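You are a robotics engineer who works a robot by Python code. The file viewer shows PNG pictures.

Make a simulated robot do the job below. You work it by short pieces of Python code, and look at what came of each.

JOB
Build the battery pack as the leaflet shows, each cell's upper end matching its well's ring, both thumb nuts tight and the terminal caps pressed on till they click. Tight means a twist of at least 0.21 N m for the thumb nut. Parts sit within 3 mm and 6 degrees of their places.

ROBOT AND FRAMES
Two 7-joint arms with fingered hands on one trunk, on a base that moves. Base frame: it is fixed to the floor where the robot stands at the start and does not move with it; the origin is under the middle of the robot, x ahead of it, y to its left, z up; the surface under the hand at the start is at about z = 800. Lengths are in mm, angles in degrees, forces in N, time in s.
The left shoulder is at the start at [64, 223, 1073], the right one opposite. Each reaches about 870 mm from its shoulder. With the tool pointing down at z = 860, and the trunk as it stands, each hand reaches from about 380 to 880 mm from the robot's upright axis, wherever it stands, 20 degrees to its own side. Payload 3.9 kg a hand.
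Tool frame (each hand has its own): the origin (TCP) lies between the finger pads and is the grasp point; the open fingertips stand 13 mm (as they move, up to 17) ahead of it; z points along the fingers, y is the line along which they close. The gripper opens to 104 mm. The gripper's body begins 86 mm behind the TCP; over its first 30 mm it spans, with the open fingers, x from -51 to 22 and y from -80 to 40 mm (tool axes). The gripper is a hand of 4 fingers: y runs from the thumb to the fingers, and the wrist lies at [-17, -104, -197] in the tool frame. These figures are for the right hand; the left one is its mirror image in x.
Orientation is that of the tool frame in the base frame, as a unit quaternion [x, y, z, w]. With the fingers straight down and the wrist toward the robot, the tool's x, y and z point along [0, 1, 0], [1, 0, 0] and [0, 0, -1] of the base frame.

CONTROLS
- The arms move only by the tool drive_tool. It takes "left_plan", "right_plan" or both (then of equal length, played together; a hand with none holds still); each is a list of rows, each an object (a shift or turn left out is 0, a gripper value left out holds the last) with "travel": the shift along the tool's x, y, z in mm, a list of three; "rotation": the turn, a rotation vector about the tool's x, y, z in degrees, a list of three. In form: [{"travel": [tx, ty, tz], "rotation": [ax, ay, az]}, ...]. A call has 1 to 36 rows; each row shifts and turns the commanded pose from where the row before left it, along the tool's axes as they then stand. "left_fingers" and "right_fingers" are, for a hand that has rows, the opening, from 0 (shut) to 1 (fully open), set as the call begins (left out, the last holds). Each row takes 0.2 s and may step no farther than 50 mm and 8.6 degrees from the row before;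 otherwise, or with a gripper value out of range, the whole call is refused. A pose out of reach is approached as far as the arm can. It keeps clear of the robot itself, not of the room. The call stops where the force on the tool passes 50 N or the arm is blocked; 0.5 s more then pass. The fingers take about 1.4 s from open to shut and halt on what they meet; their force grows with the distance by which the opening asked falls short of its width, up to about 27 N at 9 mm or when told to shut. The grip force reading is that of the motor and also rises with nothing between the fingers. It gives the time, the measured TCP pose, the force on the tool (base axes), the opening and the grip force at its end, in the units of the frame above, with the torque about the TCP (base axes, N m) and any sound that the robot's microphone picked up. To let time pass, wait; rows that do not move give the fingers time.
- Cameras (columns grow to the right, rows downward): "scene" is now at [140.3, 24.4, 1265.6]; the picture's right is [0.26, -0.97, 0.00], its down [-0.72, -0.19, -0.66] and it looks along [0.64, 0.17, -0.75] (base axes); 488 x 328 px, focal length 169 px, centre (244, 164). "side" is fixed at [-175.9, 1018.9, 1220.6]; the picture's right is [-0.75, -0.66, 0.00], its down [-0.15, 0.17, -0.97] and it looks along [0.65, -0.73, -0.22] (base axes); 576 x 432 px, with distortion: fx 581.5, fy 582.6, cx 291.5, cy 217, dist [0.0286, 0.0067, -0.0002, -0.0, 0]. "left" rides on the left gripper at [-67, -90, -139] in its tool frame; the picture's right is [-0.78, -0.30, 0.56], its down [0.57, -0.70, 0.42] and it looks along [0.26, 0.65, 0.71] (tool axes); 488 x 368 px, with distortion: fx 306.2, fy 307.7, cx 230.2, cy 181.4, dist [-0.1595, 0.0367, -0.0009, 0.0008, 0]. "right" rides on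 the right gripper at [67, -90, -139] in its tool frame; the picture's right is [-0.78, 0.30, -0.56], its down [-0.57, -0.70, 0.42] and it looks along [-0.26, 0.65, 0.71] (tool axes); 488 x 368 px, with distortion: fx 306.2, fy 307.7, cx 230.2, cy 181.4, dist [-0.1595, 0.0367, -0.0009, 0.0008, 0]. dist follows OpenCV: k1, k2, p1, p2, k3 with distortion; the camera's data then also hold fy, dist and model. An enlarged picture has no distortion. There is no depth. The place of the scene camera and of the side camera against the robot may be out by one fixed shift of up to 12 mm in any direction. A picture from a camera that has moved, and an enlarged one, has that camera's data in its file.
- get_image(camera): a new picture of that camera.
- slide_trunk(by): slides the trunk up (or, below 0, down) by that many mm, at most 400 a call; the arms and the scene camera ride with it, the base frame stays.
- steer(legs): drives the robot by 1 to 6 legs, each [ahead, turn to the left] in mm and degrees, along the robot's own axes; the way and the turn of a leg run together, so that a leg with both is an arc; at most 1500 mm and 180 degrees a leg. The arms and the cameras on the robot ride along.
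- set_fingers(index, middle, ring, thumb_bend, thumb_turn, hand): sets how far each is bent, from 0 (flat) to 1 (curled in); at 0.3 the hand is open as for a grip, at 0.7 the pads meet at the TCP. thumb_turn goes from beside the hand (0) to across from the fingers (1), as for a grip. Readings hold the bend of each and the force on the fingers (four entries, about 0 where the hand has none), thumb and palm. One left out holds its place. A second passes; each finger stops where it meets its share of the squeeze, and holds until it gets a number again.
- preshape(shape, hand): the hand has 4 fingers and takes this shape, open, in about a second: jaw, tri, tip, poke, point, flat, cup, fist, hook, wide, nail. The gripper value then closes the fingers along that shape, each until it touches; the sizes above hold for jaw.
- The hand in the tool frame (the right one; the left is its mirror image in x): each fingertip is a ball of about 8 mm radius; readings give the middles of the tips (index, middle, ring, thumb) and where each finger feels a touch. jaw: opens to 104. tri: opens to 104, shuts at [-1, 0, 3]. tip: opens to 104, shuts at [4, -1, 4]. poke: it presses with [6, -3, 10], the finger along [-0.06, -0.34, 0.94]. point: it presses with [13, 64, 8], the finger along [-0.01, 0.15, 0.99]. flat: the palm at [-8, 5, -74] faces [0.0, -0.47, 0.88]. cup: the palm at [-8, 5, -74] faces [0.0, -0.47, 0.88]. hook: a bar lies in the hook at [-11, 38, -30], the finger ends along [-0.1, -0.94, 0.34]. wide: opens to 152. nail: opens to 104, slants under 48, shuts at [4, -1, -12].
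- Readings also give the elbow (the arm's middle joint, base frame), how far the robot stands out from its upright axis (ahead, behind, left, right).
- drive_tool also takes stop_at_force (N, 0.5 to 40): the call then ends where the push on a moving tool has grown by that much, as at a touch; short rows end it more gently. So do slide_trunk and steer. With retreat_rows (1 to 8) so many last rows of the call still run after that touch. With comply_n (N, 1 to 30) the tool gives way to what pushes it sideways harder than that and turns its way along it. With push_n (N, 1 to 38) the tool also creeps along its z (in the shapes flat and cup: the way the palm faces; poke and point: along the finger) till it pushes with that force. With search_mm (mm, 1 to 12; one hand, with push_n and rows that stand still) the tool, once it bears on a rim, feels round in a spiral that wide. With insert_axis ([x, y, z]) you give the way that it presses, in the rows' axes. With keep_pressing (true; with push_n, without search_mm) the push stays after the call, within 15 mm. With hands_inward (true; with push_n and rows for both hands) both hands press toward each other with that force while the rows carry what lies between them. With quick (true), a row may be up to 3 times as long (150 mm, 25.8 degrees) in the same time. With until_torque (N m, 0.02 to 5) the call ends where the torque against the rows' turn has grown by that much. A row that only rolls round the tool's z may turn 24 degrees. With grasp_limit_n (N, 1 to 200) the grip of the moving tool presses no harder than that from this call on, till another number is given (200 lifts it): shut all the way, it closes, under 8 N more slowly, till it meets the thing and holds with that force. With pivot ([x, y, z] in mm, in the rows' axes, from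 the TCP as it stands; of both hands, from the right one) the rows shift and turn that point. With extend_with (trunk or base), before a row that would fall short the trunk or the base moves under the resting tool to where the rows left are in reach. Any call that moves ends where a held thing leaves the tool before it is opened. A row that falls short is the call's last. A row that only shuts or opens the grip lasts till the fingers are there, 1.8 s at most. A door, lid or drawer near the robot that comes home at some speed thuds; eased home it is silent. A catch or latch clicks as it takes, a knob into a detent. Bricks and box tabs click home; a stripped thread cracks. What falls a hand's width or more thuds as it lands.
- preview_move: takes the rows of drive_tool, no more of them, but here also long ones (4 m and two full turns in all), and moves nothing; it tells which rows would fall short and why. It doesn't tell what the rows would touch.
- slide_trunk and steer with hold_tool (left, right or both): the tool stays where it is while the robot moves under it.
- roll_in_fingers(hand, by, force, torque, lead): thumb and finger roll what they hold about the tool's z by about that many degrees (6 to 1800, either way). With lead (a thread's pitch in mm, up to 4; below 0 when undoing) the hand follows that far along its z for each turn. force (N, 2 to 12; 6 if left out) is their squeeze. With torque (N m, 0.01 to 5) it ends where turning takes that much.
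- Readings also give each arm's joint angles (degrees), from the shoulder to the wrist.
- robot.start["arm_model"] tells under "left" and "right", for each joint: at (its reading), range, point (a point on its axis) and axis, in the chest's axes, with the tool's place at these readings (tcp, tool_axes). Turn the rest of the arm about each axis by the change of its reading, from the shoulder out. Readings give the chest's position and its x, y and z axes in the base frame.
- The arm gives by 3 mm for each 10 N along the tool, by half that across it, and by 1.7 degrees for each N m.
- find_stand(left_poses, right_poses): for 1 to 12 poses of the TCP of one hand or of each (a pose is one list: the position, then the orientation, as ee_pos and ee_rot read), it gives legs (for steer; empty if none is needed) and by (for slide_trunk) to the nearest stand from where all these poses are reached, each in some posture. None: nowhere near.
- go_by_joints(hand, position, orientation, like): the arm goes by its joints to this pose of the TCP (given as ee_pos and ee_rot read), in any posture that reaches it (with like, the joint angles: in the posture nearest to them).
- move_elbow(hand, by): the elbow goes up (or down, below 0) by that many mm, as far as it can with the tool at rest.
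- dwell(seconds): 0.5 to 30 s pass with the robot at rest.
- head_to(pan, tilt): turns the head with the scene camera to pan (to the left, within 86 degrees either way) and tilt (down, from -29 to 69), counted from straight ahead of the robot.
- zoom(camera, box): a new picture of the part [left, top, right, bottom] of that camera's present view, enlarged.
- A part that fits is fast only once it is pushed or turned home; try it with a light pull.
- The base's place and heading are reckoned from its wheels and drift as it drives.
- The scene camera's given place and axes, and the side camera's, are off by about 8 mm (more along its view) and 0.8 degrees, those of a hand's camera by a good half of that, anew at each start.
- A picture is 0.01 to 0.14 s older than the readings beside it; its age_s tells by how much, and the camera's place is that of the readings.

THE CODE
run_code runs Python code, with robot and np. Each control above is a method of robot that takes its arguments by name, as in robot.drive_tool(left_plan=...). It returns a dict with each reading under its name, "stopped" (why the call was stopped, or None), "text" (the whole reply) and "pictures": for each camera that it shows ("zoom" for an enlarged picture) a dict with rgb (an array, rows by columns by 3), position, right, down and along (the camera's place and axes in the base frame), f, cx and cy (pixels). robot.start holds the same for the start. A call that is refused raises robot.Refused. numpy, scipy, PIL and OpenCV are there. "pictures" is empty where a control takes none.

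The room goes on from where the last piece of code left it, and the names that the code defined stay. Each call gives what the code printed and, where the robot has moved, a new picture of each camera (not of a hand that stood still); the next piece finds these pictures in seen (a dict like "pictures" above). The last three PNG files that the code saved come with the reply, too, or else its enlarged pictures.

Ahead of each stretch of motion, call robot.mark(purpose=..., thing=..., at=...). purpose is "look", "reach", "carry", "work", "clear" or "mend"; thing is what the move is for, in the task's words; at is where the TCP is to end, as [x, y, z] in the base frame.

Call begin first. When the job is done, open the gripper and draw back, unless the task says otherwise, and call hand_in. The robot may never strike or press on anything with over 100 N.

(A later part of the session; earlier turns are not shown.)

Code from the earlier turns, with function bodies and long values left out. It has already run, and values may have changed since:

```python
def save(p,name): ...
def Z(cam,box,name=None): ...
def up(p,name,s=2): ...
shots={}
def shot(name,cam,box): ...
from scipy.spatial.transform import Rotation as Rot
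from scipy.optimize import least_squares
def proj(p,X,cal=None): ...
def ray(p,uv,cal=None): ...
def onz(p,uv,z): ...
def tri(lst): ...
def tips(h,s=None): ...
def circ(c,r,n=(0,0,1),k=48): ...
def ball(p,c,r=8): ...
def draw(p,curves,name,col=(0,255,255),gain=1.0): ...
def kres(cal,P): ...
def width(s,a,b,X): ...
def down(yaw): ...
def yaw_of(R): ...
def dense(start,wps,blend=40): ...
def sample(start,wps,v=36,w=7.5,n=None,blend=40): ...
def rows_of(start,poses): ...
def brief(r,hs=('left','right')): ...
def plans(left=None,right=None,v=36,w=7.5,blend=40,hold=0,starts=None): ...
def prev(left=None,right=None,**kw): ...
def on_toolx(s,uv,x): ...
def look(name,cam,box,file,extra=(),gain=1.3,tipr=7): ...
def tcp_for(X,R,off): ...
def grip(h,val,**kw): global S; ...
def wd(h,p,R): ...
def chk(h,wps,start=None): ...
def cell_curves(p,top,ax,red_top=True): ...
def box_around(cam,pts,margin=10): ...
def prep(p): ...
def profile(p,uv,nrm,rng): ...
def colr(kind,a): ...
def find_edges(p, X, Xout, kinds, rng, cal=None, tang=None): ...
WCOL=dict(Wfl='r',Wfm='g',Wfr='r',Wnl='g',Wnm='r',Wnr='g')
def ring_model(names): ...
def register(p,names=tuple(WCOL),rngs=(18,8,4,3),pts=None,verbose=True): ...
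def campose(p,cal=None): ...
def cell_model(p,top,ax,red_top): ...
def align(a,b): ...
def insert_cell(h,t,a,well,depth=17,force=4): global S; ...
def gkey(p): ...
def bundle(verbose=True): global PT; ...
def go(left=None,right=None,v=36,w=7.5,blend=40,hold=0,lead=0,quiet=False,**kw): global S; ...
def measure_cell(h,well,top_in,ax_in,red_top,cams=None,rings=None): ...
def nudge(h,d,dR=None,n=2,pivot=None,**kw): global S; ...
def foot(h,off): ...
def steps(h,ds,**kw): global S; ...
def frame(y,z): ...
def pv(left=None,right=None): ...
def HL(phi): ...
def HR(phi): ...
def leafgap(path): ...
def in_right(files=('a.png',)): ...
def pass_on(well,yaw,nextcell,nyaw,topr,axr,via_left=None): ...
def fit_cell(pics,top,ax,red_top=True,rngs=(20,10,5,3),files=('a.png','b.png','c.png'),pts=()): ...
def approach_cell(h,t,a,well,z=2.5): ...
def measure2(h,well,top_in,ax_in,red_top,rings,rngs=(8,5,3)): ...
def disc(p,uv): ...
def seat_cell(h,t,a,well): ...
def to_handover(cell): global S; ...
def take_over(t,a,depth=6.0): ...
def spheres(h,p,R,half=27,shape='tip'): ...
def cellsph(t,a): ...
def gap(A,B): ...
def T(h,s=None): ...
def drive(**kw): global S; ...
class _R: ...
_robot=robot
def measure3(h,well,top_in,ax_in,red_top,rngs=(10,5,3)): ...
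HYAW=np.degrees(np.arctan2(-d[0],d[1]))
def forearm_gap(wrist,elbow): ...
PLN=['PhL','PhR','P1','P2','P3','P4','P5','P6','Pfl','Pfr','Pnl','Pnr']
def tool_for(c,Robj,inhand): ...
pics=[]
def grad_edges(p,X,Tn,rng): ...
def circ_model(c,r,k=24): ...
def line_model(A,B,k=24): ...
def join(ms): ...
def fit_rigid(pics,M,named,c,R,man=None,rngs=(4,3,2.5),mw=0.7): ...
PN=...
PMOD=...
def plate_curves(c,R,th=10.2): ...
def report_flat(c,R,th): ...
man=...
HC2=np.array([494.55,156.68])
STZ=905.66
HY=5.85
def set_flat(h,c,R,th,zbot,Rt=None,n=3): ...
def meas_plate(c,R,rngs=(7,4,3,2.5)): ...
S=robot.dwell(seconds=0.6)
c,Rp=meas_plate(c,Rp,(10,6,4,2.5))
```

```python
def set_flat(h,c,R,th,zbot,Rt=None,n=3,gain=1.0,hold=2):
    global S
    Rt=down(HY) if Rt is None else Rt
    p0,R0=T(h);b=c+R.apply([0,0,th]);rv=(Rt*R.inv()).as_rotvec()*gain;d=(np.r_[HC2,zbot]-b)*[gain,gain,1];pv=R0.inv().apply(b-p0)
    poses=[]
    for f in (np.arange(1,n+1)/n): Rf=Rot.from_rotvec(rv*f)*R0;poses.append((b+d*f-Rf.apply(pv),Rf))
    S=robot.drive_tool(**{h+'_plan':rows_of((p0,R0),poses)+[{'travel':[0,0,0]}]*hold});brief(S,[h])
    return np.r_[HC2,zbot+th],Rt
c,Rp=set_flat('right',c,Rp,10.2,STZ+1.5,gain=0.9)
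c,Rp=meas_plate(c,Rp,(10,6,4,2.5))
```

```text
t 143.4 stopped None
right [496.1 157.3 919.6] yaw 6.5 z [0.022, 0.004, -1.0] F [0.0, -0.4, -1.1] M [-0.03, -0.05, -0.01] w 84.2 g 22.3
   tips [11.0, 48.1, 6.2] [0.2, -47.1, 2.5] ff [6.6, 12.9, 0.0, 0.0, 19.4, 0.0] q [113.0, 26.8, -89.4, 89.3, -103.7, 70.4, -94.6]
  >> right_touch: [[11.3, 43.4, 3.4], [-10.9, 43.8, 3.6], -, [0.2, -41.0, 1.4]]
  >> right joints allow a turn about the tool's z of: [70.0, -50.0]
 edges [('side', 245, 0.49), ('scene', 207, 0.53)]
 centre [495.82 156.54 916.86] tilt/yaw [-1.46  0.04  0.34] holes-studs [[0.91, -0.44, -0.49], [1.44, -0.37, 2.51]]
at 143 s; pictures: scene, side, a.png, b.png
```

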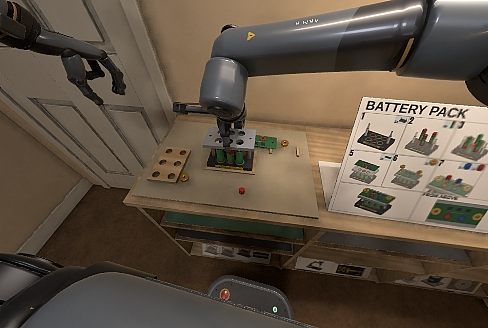

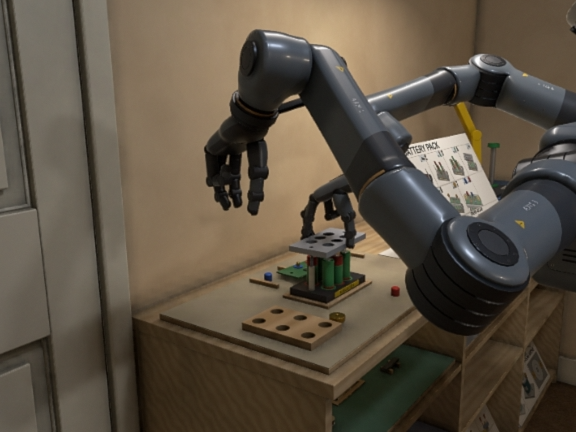

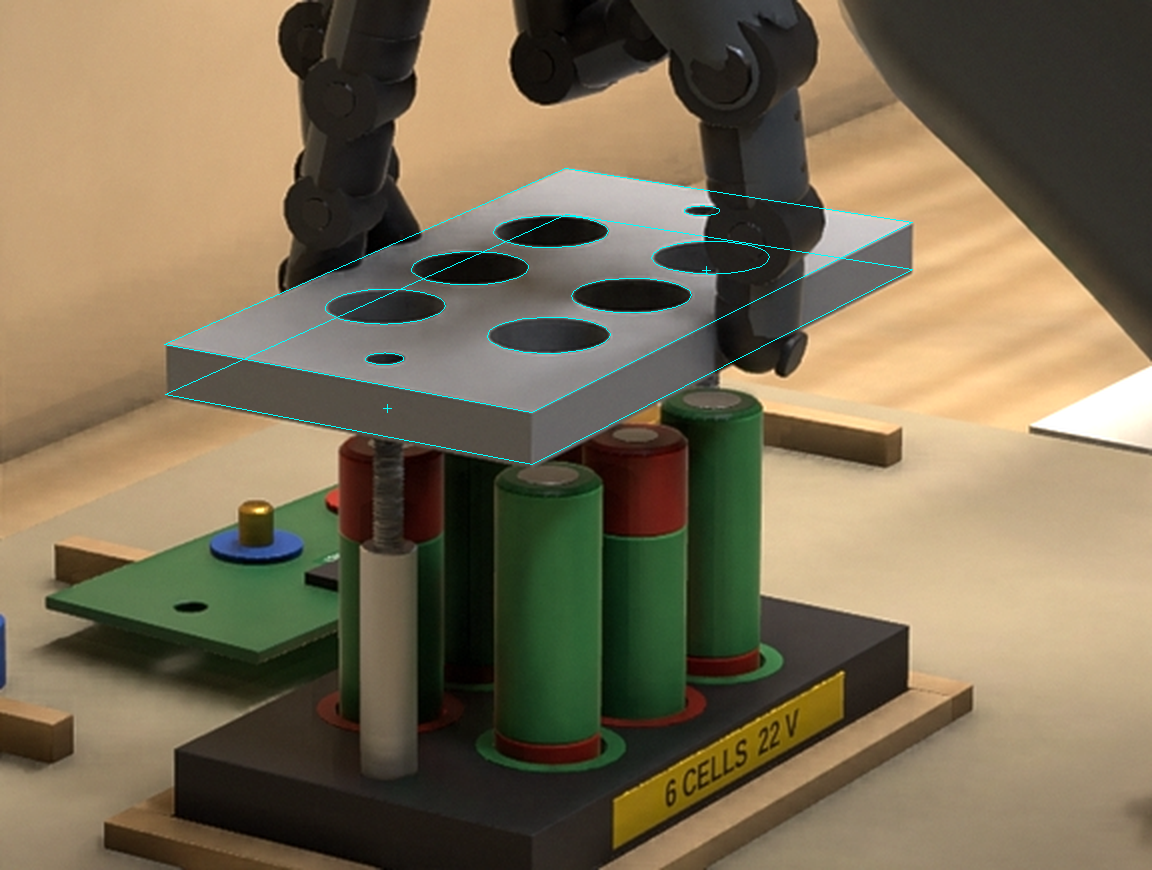

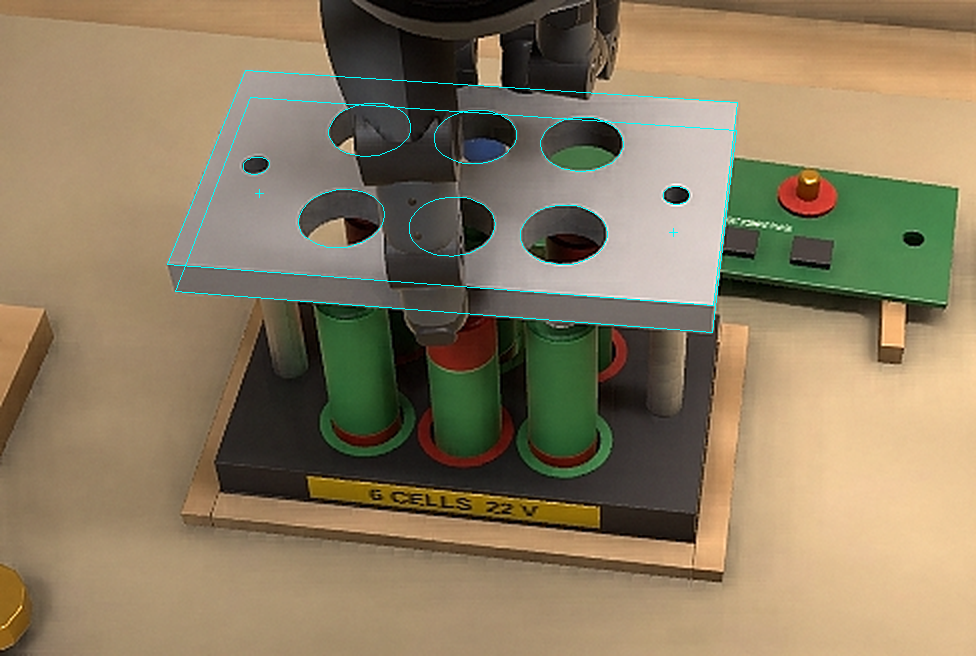

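```python
steps('right',[[-1.15,0.4,0],[0,0,-1],[0,0,-2],[0,0,-2.5],[0,0,-2.5],[0,0,-2]],stop_at_force=4)
c,Rp=meas_plate(c+[-1.1,0.4,T('right')[0][2]-919.6],Rp,(10,6,4,2.5))
```

```text
t 145.0 stopped None
right [493.  156.1 910. ] yaw 6.5 z [0.022, 0.004, -1.0] F [0.1, 0.3, -1.5] M [0.04, 0.01, 0.02] w 83.4 g 22.0
   tips [11.0, 48.1, 6.2] [0.2, -47.1, 2.5] ff [6.8, 12.7, 0.0, 0.0, 19.4, 0.0] q [112.5, 26.4, -90.0, 89.8, -104.6, 69.9, -93.5]
  >> right_touch: [[11.3, 42.5, 2.8], [-10.6, 42.9, 3.6], -, [-0.7, -41.6, 2.8]]
  >> right joints allow a turn about the tool's z of: [80.0, -50.0]
 edges [('side', 246, 0.53), ('scene', 211, 0.56)]
 centre [494.07 156.25 907.89] tilt/yaw [-1.54  0.05  0.06] holes-studs [[-0.55, -0.72, -9.54], [-0.59, -0.7, -6.38]]
at 145 s; pictures: scene, right, side, a.png, b.png
```

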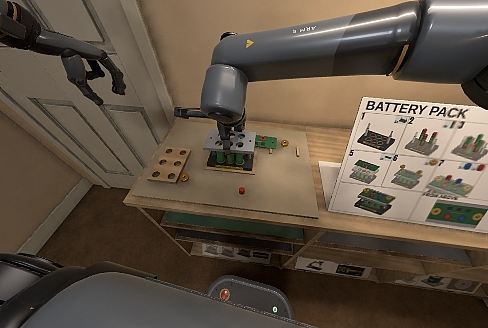

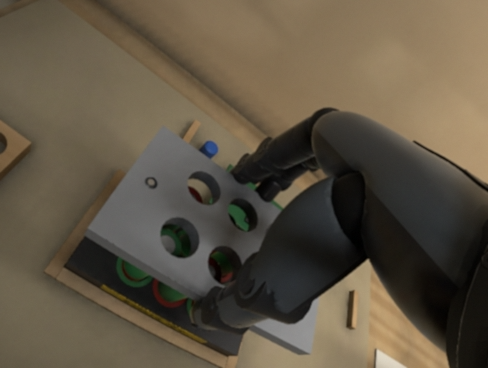

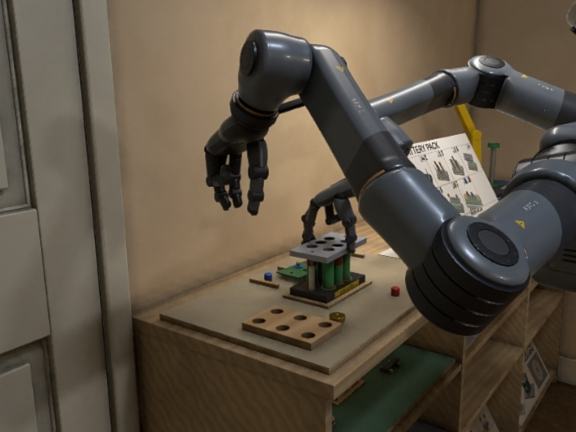

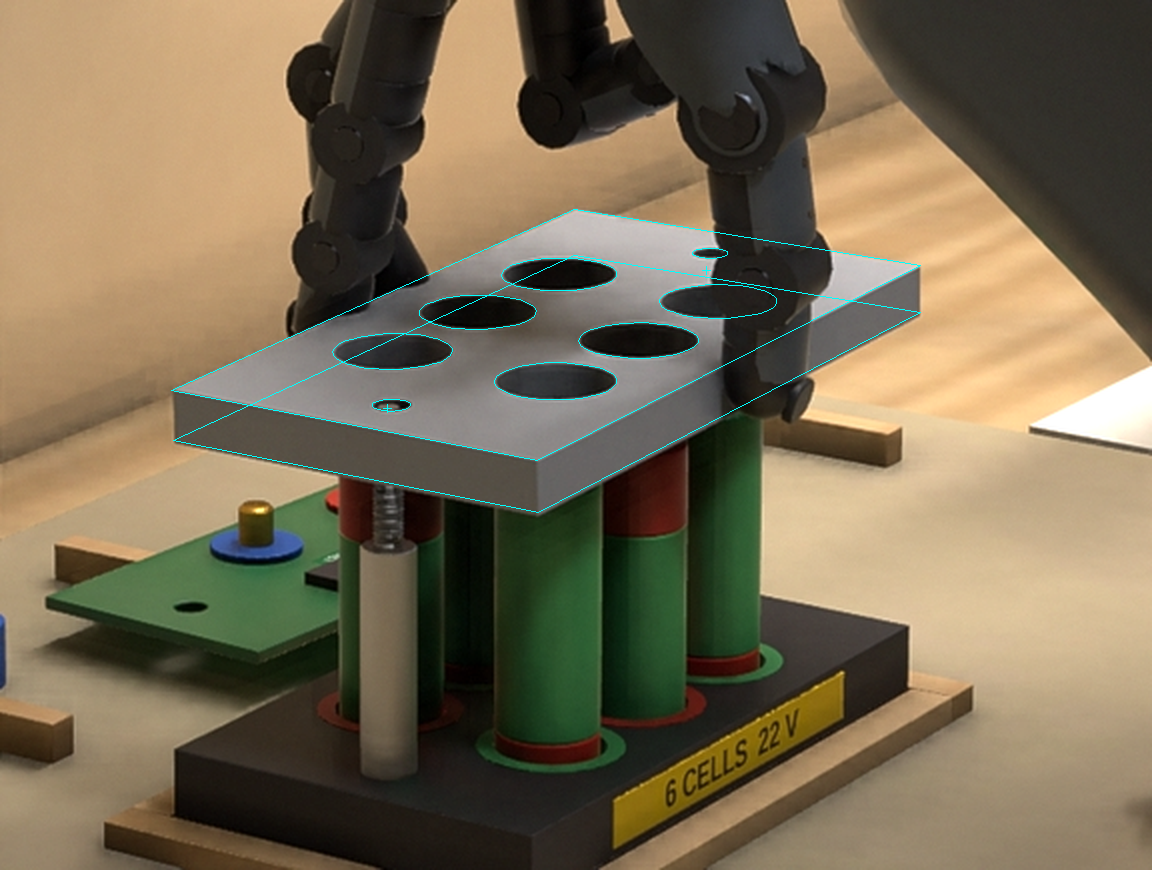

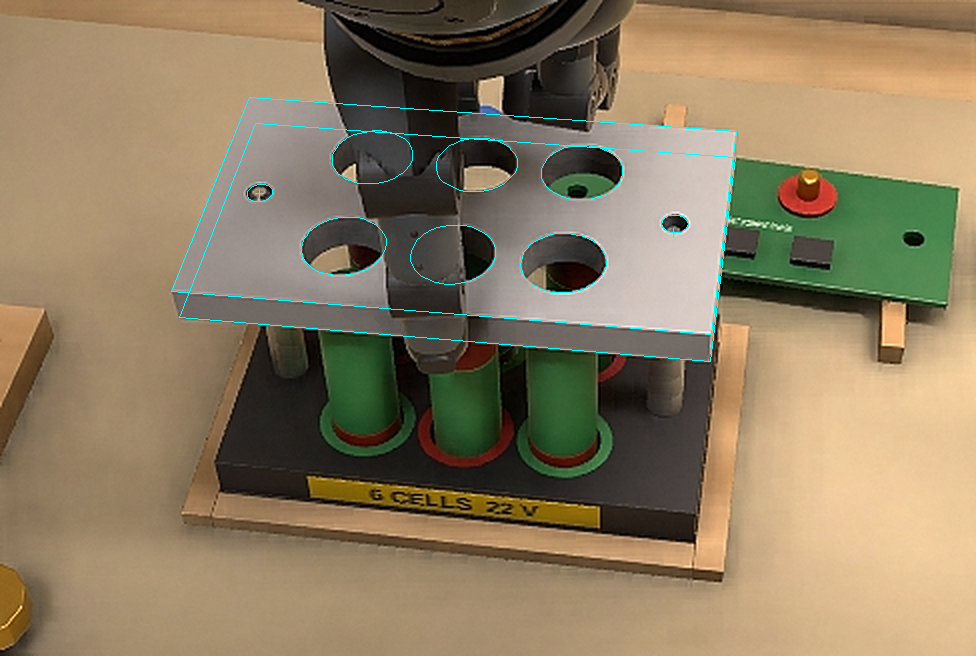

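```python
p0,R0=T('right');pv=R0.inv().apply(c-p0);poses=[]
for f,dz in ((.5,1.5),(1,4.5),(1,7.5),(1,10),(1,13),(1,16),(1,18.5),(1,20.5),(1,22.5)):
    Rf=Rot.from_rotvec(np.radians([1.3*f,0,0]))*R0;poses.append((c+[0.45*f,0.45*f,-dz]-Rf.apply(pv),Rf))
S=robot.drive_tool(right_plan=rows_of((p0,R0),poses),stop_at_force=5);brief(S,['right'])
c,Rp=meas_plate(np.r_[HC2,c[2]+T('right')[0][2]-p0[2]],down(HY),(12,6,4,2.5))
```

```text
t 147.5 stopped stopped in row 9 (right hand): the force on the tool changed by as much as was asked; the commanded pose now lies on the row's line, as far along as the tool got
right [493.3 157.3 891.3] yaw 6.1 z [0.025, 0.031, -0.999] F [0.2, 0.3, 0.9] M [-0.02, 0.0, 0.01] w 83.4 g 21.7
   tips [11.0, 48.1, 6.2] [0.2, -47.1, 2.5] ff [6.8, 12.4, 0.1, 0.0, 18.8, 0.0] q [111.0, 25.9, -91.1, 90.7, -107.0, 68.1, -90.3]
  >> right_touch: [[10.5, 43.3, 3.3], [-11.0, 43.1, 4.0], -, [0.7, -40.6, 2.6]]
  >> right joints allow a turn about the tool's z of: [80.0, -50.0]
  >> stopped in row 9 (right hand): the force on the tool changed by as much as was asked; the commanded pose now lies on the row's line, as far along as the tool got
 edges [('side', 227, 0.45), ('scene', 206, 0.43)]
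 centre [494.12 156.67 888.84] tilt/yaw [ 0.03 -0.07 -0.32] holes-studs [[-0.08, 0.04, -26.97], [-0.93, -0.06, -27.06]]
at 148 s; pictures: scene, right, side, a.png, b.png
```

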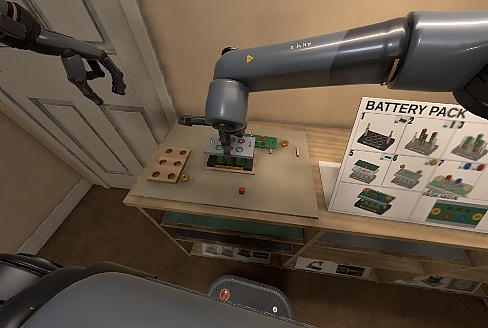

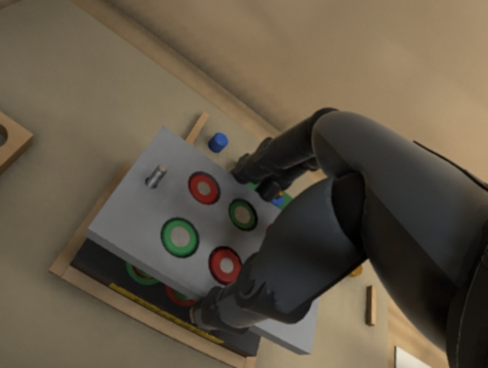

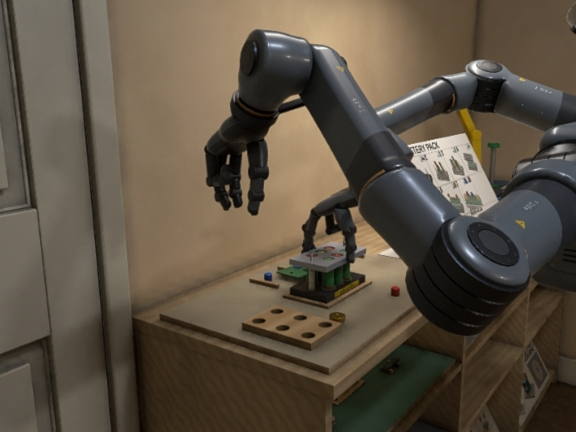

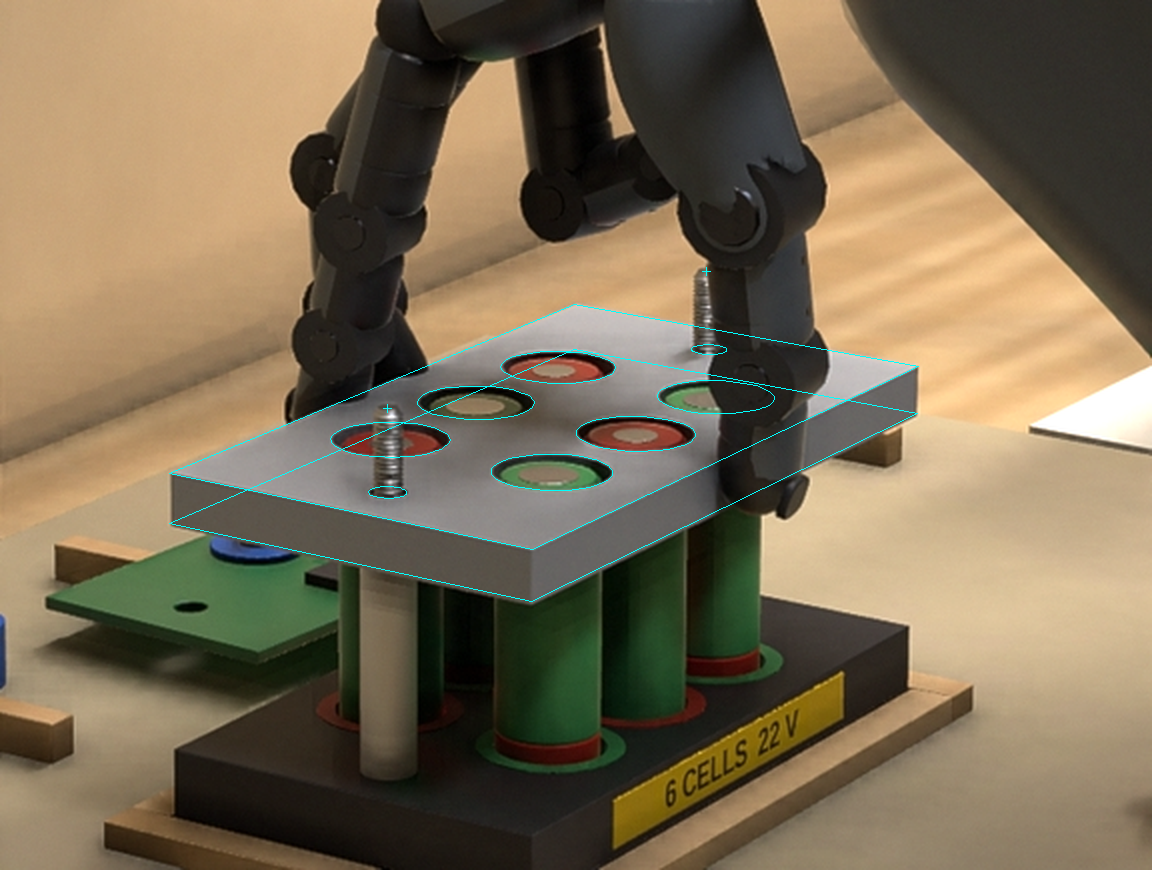

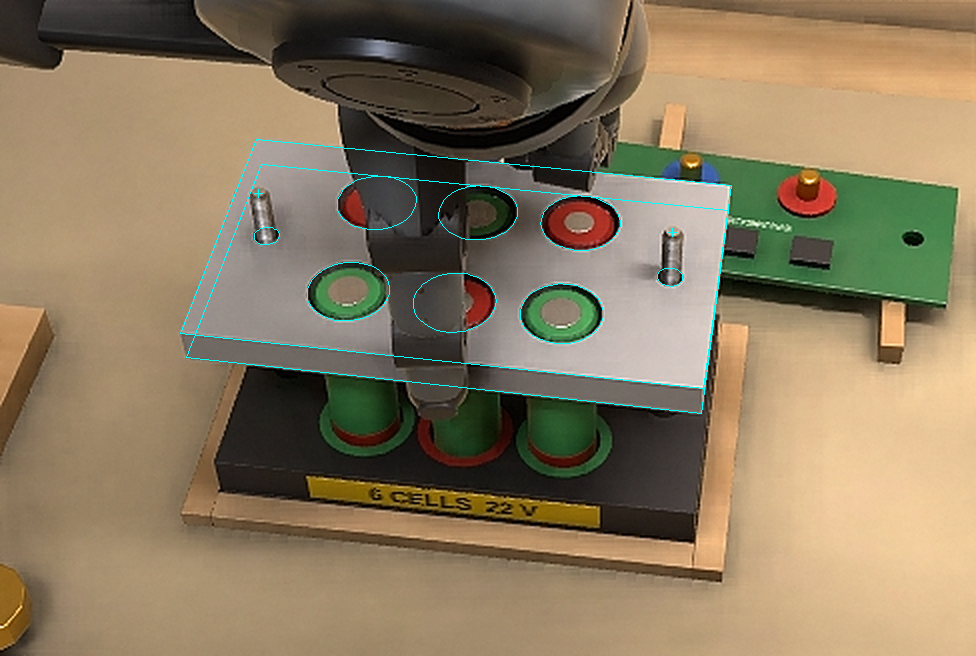

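```python
PLZ=888.85
AM=_robot.start['arm_model']
def fk(h,q,chest=None):
    m=AM[h];P=[np.array(x,float) for x in m['point']];A=[np.array(x,float) for x in m['axis']]
    R=np.eye(3);t=np.zeros(3);J=[]
    for i in range(7):
        J.append((R@P[i]+t,R@A[i]));Ri=Rot.from_rotvec(A[i]/np.linalg.norm(A[i])*np.radians(q[i]-m['at'][i])).as_matrix()
        t=t+R@(P[i]-Ri@P[i]);R=R@Ri
    ch=np.array(S['chest position'] if chest is None else chest,float)
    return R@np.array(m['tcp'])+t+ch,R@np.array(m['tool_axes']).T,[(p+ch,a) for p,a in J]
for h in ('left','right'): print(fk(h,S[h+'_joint angles'])[0],S[h+'_ee_pos'])
def ik(h,p,R,q0,chest=None,margin=6,it=60):
    lim=np.array(AM[h]['range'],float);lo,hi=lim[:,0]+margin,lim[:,1]-margin;q=np.clip(np.array(q0,float),lo,hi);Rm=R.as_matrix()
    for k in range(it):
        pp,RR,J=fk(h,q,chest);e=np.r_[p-pp,Rot.from_matrix(Rm@RR.T).as_rotvec()*200]
        if np.linalg.norm(e)<0.3: return q,True
        Jm=np.array([np.r_[np.cross(a,pp-o),a*200] for o,a in J]).T*np.pi/180
        W=np.clip(np.minimum(q-lo,hi-q)/15,0.02,1)
        dq=W*(Jm.T@np.linalg.solve((Jm*W)@Jm.T+0.05*np.eye(6),e));q=np.clip(q+dq*min(1,15/max(abs(dq).max(),1e-9)),lo,hi)
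    return q,False
def sols(h,p,R,chest=None,n=30):
    lim=np.array(AM[h]['range'],float);rs=np.random.RandomState(0);out=[]
    for i in range(n):
        q,ok=ik(h,p,R,lim[:,0]+rs.rand(7)*(lim[:,1]-lim[:,0]),chest)
        if ok: out.append((np.minimum(q-lim[:,0],lim[:,1]-q).min(),q,fk(h,q,chest)[2][3][0]))
    return sorted(out,key=lambda x:-x[0])
BC=(PT['BhL']+PT['BhR'])/2;d=PT['BhL']-PT['BhR'];BYAW=np.degrees(np.arctan2(-d[0],d[1]));print(BC,BYAW)
for dz in (0,120,220):
    ch=[0,0,1072+dz]
    for nm,p,R in (('pick',BC+[0,0,3],down(BYAW)),('place',np.r_[HC2,898],down(HY-180))):
        s=sols('left',p,R,ch);print(dz,nm,len(s))
        for m,q,e in s[:3]: print('   ',round(m),q.round(),e.round())
p=shots['h2_plate']
for uv in ((198,22),(217,24),(390,235),(411,237)): print(onz(p,uv,822))
print({k:(down(BYAW).inv().apply(PT[k]-BC)).round(1).tolist() for k in ('BhL','BhR','Bfl','Bfr','Bnl','Bnr','Tb','Tr')})
```

```text
[ 437.4   438.32 1042.92] [437.9, 438.4, 1042.2]
[493.1  156.57 891.33] [493.3, 157.3, 891.3]
[601.86  89.39 823.98] 2.1509065677082395
0 pick 15
    47 [  95.   58.  -97.   97. -114.   55. -106.] [ 329.  368. 1160.]
    36 [  68.   56.  -63.   98. -128.   71. -118.] [ 319.  394. 1055.]
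    25 [ 38.  33. -41. 110.  21. -90.  57.] [276. 341. 896.]
0 place 7
    16 [ 104.   54. -115.   76.  -39.   99.   34.] [ 333.  347. 1187.]
    7 [ 120.   47. -123.   88.  157.  -91. -138.] [ 323.  297. 1250.]
    7 [ 86.  55. -87.  74. -54. 108.  43.] [ 336.  368. 1123.]
120 pick 18
    41 [ 35.  36. -54. 101.  16. -74.  65.] [ 256.  354. 1005.]
    41 [ 35.  36. -54. 101.  16. -74.  65.] [ 256.  354. 1004.]
    35 [  93.   45. -112.   89. -123.   43.  -91.] [ 359.  320. 1250.]
120 place 7
    27 [  94.   47. -119.   72.  -40.   88.   29.] [ 354.  331. 1254.]
    19 [  80.   51.  -85.   89.  123.  -96. -123.] [ 343.  362. 1209.]
    9 [ 67.  47. -73.  68. -72. 106.  41.] [ 336.  362. 1148.]
220 pick 17
    55 [ 32.  32. -61.  86.   9. -60.  70.] [ 245.  336. 1084.]
    31 [ 16.   8. -31.  82.  -9. -62.  42.] [ 179.  240. 1022.]
    27 [  87.   32. -120.   76. -130.   36.  -79.] [ 375.  272. 1296.]
220 place 7
    30 [  82.   39. -117.   61.  -44.   83.   26.] [ 364.  313. 1285.]
    25 [  71.   43.  -87.   80.  116.  -90. -128.] [ 348.  340. 1253.]
    14 [ 59.  39. -72.  58. -81. 101.  34.] [ 331.  337. 1195.]
[656.01 129.95 822.  ]
[656.66 121.83 822.  ]
[551.77  33.95 822.  ]
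[552.61  26.12 822.  ]
{'BhL': [60.1, -0.0, -0.1], 'BhR': [-60.1, -0.0, 0.1], 'Bfl': [73.9, 29.5, 0.4], 'Bfr': [-73.8, 29.3, 0.2], 'Bnl': [73.7, -29.8, 0.3], 'Bnr': [-73.4, -29.6, 0.3], 'Tb': [21.1, 12.9, -10.4], 'Tr': [-20.6, 12.9, -10.5]}
at 148 s; pictures: none, as the robot has not moved
```

```python
pl,Rl=T('left');pr,Rr=T('right');PARKR=(np.array([560,-100,1125.]),down(5))
L=[(BC+[-40,150,130],down(0)),(BC+[0,0,60],down(BYAW)),(BC+[0,0,3],down(BYAW)),(BC+[0,0,70],down(BYAW))]
for f in np.linspace(0,1,7)[1:]:
    L.append((np.r_[BC[:2]+(HC2-BC[:2])*f,935],down(BYAW+(HY-180-BYAW)*f)))
L.append((np.r_[HC2,898],down(HY-180)))
Rr_=[(pr+[0,-100,150],Rr)]+[PARKR]*(len(L)-1)
pv(left=L,right=Rr_) if callable(pv) else None
def pvw(left=None,right=None):
    d={}
    for h,x in (('left',left),('right',right)):
        if x: d[h+'_plan']=rows_of(T(h),[(np.array(w[0],float),w[1]) for w in x])
    try: print(robot.preview_move(**d)['text'])
    except robot.Refused as e: print('refused',e)
pvw(L,Rr_)
r=robot.find_stand(left_poses=[list(map(float,np.r_[p_,R_.as_quat()])) for p_,R_ in L[2:]]);print(r['text'] if isinstance(r,dict) else r)
```

```text
every row is in reach
left fingertips at the last pose, as now bent (base frame): [[468.0, 163.0, 894.0], [469.0, 143.0, 894.0], [504.0, 128.0, 952.0], [522.0, 160.0, 895.0]]
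right fingertips at the last pose, as now bent (base frame): [[609.0, -85.0, 1118.0], [610.0, -107.0, 1120.0], [561.0, -130.0, 1188.0], [515.0, -104.0, 1122.0]]
legs: [[0.0, -15.0]]
by: 100.0
at 148 s; pictures: scene, side
```

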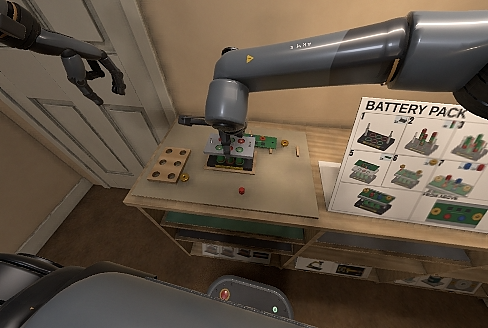

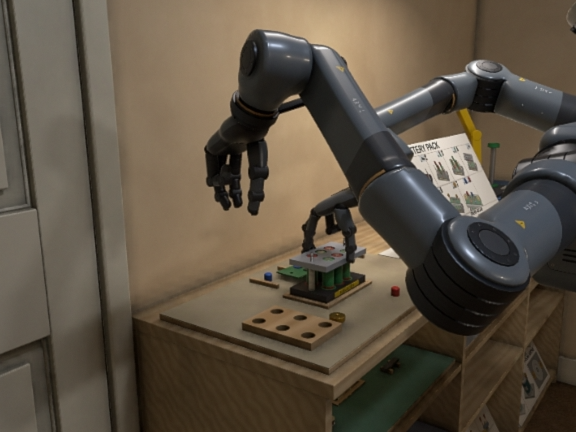

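```python
import inspect
from PIL import Image
for c in ['scene','side']:
    r=robot.get_image(camera=c)
    im=Image.fromarray(r['pictures'][c]['rgb']); im.resize((im.width*2,im.height*2),Image.LANCZOS).save(f'/tmp/{c}_now.png')
```

```text
at 148 s; pictures: scene_now.png, side_now.png
```

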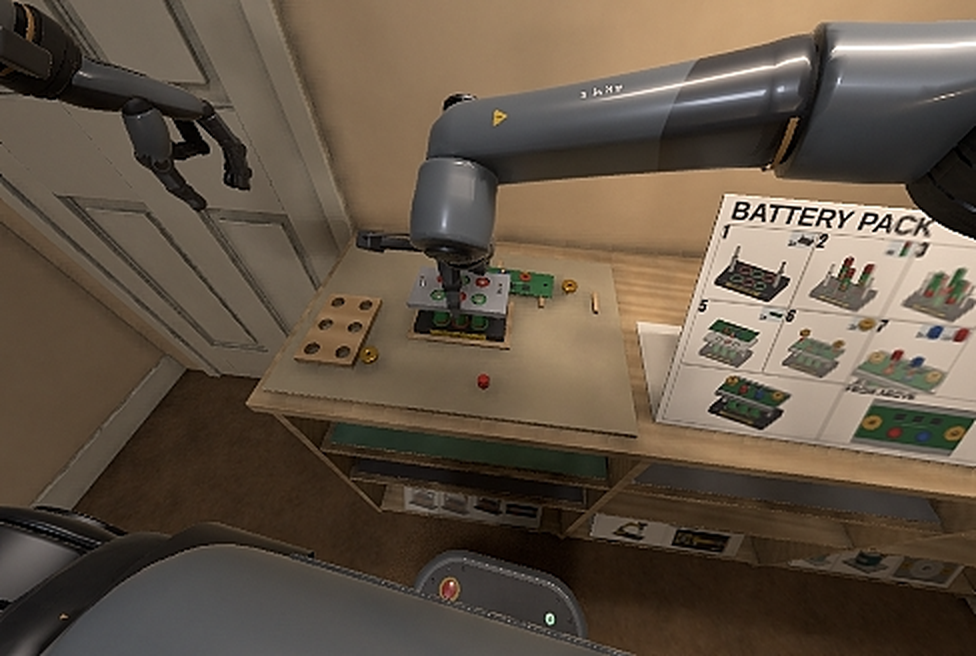

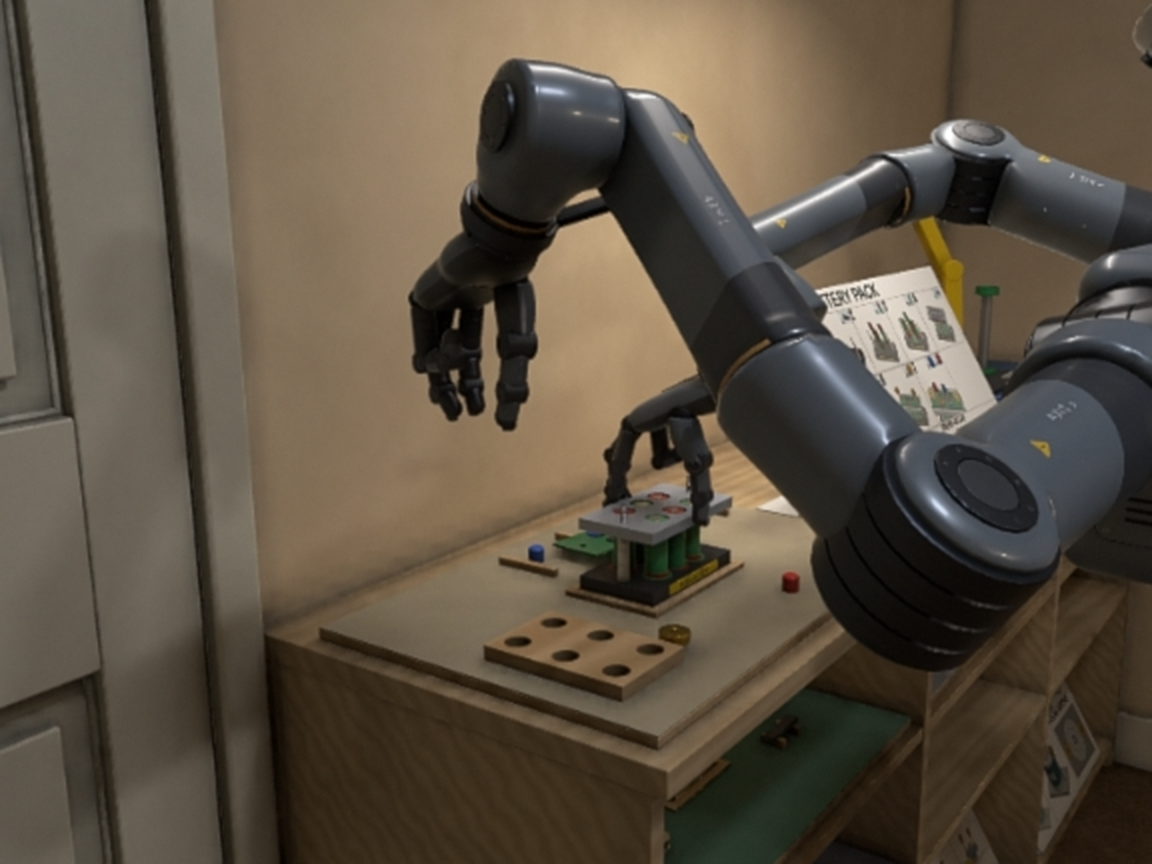

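```python
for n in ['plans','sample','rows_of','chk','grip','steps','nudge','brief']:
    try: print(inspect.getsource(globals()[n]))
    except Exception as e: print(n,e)
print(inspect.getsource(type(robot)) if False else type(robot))
r=robot.zoom(camera='scene',box=[340,150,488,240])
Image.fromarray(r['pictures']['zoom']['rgb']).resize((1100,int(1100*r['pictures']['zoom']['rgb'].shape[0]/r['pictures']['zoom']['rgb'].shape[1])),Image.LANCZOS).save('/tmp/leaf.png')
print(PARKR, BC, BYAW, HC2, HY, PLZ, STZ)
```

```text
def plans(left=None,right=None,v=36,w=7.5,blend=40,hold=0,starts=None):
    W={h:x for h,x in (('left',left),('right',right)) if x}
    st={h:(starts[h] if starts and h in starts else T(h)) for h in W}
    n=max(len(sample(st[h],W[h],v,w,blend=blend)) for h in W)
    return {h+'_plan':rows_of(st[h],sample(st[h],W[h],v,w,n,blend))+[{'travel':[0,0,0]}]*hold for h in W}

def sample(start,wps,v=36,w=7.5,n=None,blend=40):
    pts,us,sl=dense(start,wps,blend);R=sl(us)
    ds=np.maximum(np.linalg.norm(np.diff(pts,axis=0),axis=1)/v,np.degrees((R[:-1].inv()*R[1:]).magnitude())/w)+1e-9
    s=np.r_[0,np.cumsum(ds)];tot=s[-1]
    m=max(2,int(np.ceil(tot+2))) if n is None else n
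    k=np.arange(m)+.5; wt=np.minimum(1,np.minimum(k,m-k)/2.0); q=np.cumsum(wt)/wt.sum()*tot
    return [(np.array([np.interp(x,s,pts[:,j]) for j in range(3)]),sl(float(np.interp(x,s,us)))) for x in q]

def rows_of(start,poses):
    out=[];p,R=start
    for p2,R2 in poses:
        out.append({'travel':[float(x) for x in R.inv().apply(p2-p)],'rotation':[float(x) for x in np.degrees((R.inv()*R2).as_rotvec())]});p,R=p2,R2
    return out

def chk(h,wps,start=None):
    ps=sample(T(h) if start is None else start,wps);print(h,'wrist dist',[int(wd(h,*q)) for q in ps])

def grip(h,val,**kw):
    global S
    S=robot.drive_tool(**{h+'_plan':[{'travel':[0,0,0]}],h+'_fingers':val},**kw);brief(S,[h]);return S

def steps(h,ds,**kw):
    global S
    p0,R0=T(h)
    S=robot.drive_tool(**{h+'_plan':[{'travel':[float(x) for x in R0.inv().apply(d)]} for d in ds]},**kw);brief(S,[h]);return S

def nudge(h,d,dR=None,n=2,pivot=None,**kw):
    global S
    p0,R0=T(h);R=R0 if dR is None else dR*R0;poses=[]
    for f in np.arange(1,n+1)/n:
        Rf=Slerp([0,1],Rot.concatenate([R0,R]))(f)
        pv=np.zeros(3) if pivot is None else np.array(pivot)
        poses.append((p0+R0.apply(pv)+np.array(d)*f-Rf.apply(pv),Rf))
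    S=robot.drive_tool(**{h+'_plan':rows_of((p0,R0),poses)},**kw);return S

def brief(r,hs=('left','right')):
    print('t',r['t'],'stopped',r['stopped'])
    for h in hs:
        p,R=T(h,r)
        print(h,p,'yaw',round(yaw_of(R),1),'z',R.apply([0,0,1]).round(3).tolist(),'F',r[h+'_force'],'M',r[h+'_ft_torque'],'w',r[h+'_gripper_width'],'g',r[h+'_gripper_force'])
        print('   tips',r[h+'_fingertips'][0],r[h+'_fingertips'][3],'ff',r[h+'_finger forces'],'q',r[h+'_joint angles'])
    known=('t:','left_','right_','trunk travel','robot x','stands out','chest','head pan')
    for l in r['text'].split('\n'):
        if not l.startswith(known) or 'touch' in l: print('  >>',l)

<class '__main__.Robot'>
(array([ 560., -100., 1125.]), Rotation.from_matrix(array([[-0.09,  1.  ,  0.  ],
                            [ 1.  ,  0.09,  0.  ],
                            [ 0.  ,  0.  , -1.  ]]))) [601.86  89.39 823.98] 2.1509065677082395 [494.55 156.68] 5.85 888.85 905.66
at 148 s; pictures: leaf.png
```

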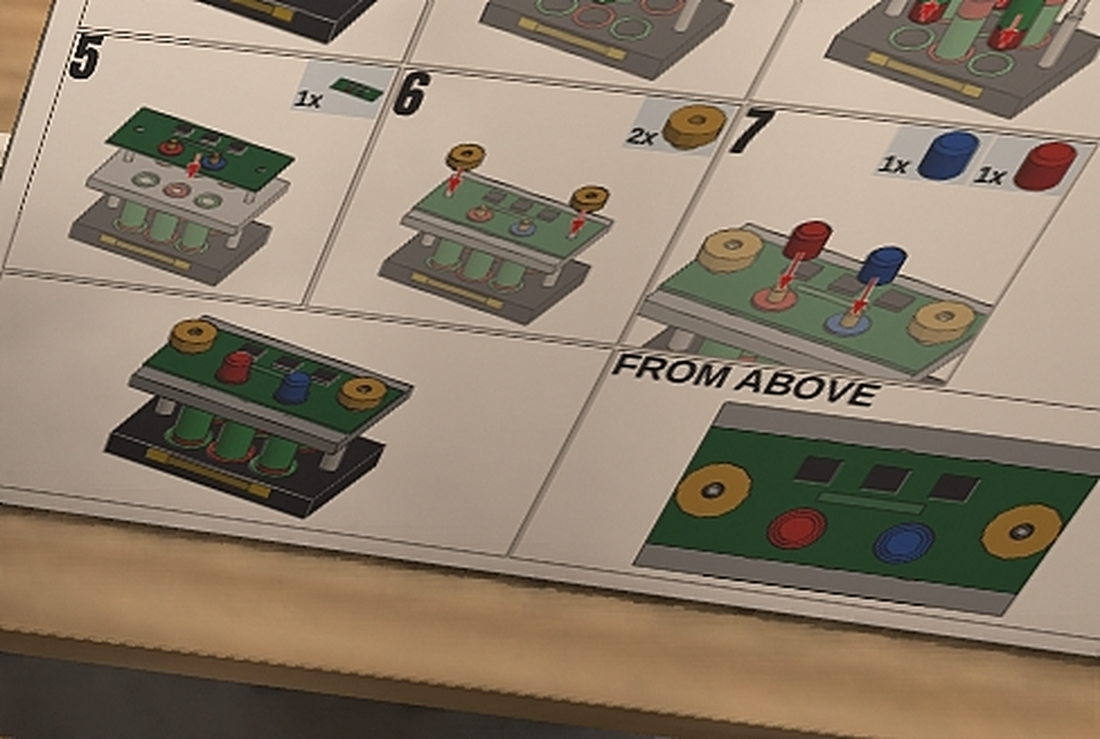

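```python
Rb=down(BYAW)
GOFF=24.
gB=BC+Rb.apply([-GOFF,0,0.8])   # mid-plane grip point
print('grip point',gB)
PINTL=np.array([0.,-0.6,3.6])
pB=tcp_for(gB,Rb,PINTL)
print('tcp',pB)
wR=[(np.array([493.3,157.3,945.]),down(6),20),(np.array([520,60,1040.]),down(6),60),PARKR]
wL=[(np.array([500,330,1020.]),down(-6),60),(np.array([585,130,975.]),down(0),50),(pB+[0,0,105],Rb,25),(pB+[0,0,45],Rb)]
n=max(len(sample(T('left'),wL)),len(sample(T('right'),wR)));print(len(sample(T('left'),wL)),len(sample(T('right'),wR)))
pl=sample(T('left'),wL,n=n);pr=sample(T('right'),wR);pr=pr+[pr[-1]]*(n-len(pr))
print([int(gap(spheres('left',*a,half=44,shape='tri'),spheres('right',*b,half=58,shape='tri'))) for a,b in zip(pl,pr)])
print(leafgap(pr))
print(robot.preview_move(left_plan=rows_of(T('left'),pl),right_plan=rows_of(T('right'),pr))['text'])
# whole board path
Rp=down(HY-180)
inh=(Rb.inv().apply(BC-pB),Rb.inv()*Rb)
pP,RP=tool_for(np.r_[HC2,PLZ+1.6+7],Rp,inh);print(pP)
pvw(left=wL+[(pB,Rb),(pB+[0,0,110],Rb),((pB+pP)/2*[1,1,0]+[0,0,945],down(-86)),(pP+[0,0,35],RP),(pP,RP)],right=wR+[PARKR]*6)
```

```text
grip point [602.76  65.41 823.18]
tcp [603.36  65.43 826.78]
16 13
[156, 115, 75, 53, 38, 30, 32, 41, 55, 71, 91, 92, 78, 84, 101, 107]
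(wrist, elbow)
[285, 285, 273, 249, 228, 208, 190, 174, 162, 156, 157, 163, 166, 166, 166, 166]
every row is in reach
left fingertips at the last pose, as now bent (base frame): [[630.0, 57.0, 868.0], [630.0, 77.0, 868.0], [595.0, 95.0, 926.0], [575.0, 64.0, 869.0]]
right fingertips at the last pose, as now bent (base frame): [[609.0, -85.0, 1118.0], [610.0, -107.0, 1120.0], [561.0, -130.0, 1188.0], [515.0, -104.0, 1121.0]]
[491.51 180.49 900.25]
left hand would fall short: row 2, 3, 4, 5, 6, 7, 8, 9 (row 2: the arm would meet the other arm; short by 71.0 mm and 2.0 degrees; another posture of the arm reaches the last pose; with extend_with the robot looks for a place from which the rows are in reach)
left fingertips at the last pose, as now bent (base frame): [[465.0, 187.0, 897.0], [466.0, 167.0, 897.0], [501.0, 151.0, 955.0], [519.0, 183.0, 898.0]]
right fingertips at the last pose, as now bent (base frame): [[609.0, -85.0, 1118.0], [610.0, -107.0, 1120.0], [561.0, -130.0, 1189.0], [515.0, -104.0, 1122.0]]
at 148 s; pictures: scene, side
```

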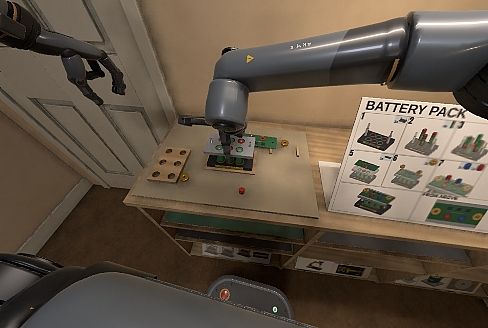

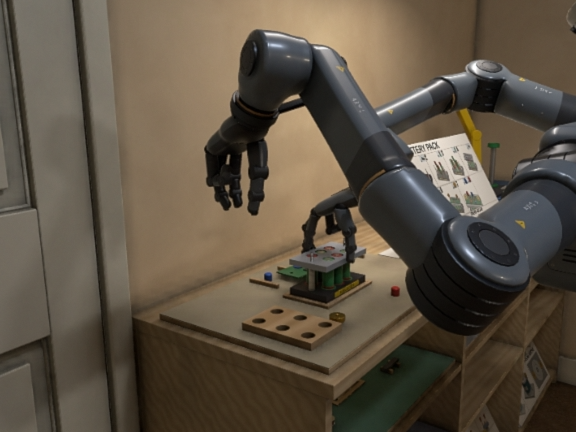

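```python
L0=T('left')
pvw(left=[L0,L0,L0]+wL+[(pB,Rb),(pB+[0,0,110],Rb),((pB+pP)/2*[1,1,0]+[0,0,945],down(-86)),(pP+[0,0,35],RP),(pP,RP)],right=wR+[PARKR]*9)
print(robot.start['arm_model']['left'])
```

```text
every row is in reach
left fingertips at the last pose, as now bent (base frame): [[465.0, 187.0, 897.0], [466.0, 167.0, 897.0], [501.0, 151.0, 955.0], [519.0, 183.0, 898.0]]
right fingertips at the last pose, as now bent (base frame): [[609.0, -85.0, 1118.0], [610.0, -107.0, 1120.0], [561.0, -130.0, 1189.0], [515.0, -104.0, 1122.0]]
(h, p, R, chest=None, n=30)
{'at': [-16.16, 73.37, 58.77, 126.71, 88.13, -98.88, 19.62], 'range': [[-66.0, 170.0], [-23.0, 147.0], [-147.0, 147.0], [2.0, 144.0], [-164.0, 164.0], [-115.0, 115.0], [-172.0, 172.0]], 'point': [[69.8, 153.4, 0.1], [64.1, 222.7, 0.9], [50.7, 305.2, -22.1], [40.1, 506.7, -56.3], [119.7, 498.5, 23.6], [286.9, 479.5, 194.4], [320.0, 479.5, 150.5]], 'axis': [[0.0, -0.9553, -0.2957], [0.9605, 0.0823, -0.2657], [0.1549, -0.9517, 0.2651], [0.7015, -0.083, -0.7078], [-0.6502, 0.3319, -0.6834], [-0.2686, -0.9419, -0.2019], [-0.6018, 0.0005, 0.7986]], 'slides': [False, False, False, False, False, False, False], 'tcp': [391.3, 462.6, -2.1], 'tool_axes': [[0.0005, 1.0, -0.0002], [1.0, -0.0005, 0.0], [0.0, -0.0002, -1.0]]}
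at 148 s; pictures: scene, side
```

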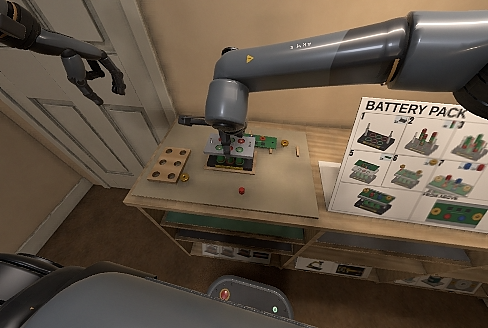

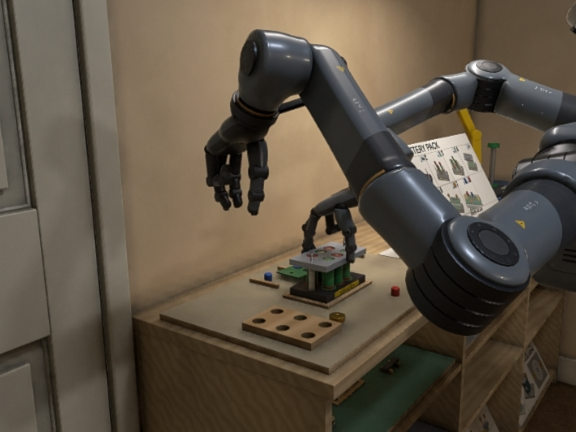

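```python
robot.mark(purpose='clear',thing='grey plate',at=[float(x) for x in PARKR[0]])
grip('right',1.0)
print(S['right_fingertips'],S['right_finger forces'])
assert S['right_gripper_width']>92
robot.mark(purpose='reach',thing='green board',at=[float(x) for x in pB])
wR[0]=(np.r_[T('right')[0][:2],945.],down(6),20)
pr=sample(T('right'),wR);pl=[T('left')]*2+sample(T('left'),wL)
n=len(pl);pr=pr+[pr[-1]]*(n-len(pr))
Zr=[{'travel':[0,0,0]}]
S=robot.drive_tool(left_plan=rows_of(T('left'),pl)+Zr,right_plan=rows_of(T('right'),pr)+Zr,left_fingers=0.76,right_fingers=1.0)
brief(S);print(S['left_fingertips']);print(tips('left'))
```

```text
t 152.7 stopped None
right [493.2 157.6 890.9] yaw 6.0 z [0.022, 0.031, -0.999] F [0.4, 0.0, 0.8] M [-0.03, 0.01, -0.05] w 96.3 g 0.0
   tips [11.9, 57.4, 3.9] [0.3, -60.6, 1.3] ff [0.1, 0.0, 0.1, 0.1, 0.0, 0.0] q [111.0, 25.8, -91.2, 90.6, -107.1, 68.1, -90.3]
  >> right joints allow a turn about the tool's z of: [80.0, -50.0]
[[11.9, 57.4, 3.9], [-11.0, 60.0, 3.8], [-30.1, -7.1, -53.9], [0.3, -60.6, 1.3]] [0.1, 0.0, 0.1, 0.1, 0.0, 0.0]
t 157.4 stopped None
left [602.9  64.7 872.9] yaw 1.9 z [-0.001, 0.001, -1.0] F [-0.3, 0.3, 0.0] M [-0.02, -0.04, 0.03] w 82.8 g 0.0
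   tips [-11.4, 46.2, 5.4] [-0.2, -48.8, 2.8] ff [0.0, 0.1, 0.0, 0.0, 0.0, 0.0] q [59.9, 47.7, -58.3, 112.8, 40.7, -86.0, 73.7]
right [ 561.9 -101.1 1123.3] yaw 5.1 z [0.003, 0.0, -1.0] F [0.4, -0.7, -0.1] M [0.0, 0.02, 0.0] w 96.3 g 0.0
   tips [11.9, 57.4, 3.9] [0.3, -60.6, 1.3] ff [0.1, 0.0, 0.0, 0.0, 0.0, 0.0] q [114.1, 71.0, -80.3, 92.5, -85.3, 78.0, -136.9]
  >> left joints allow a turn about the tool's z of: [170.0, -110.0]
  >> right joints allow a turn about the tool's z of: [110.0, -30.0]
[[-11.4, 46.2, 5.4], [11.0, 47.0, 4.1], [30.7, -7.6, -54.3], [-0.2, -48.8, 2.8]]
[[649.45  54.88 867.42]
 [649.49  77.29 868.75]
 [594.34  95.05 927.25]
 [554.13  62.85 870.17]]
at 158 s; pictures: scene, right, left, side
```

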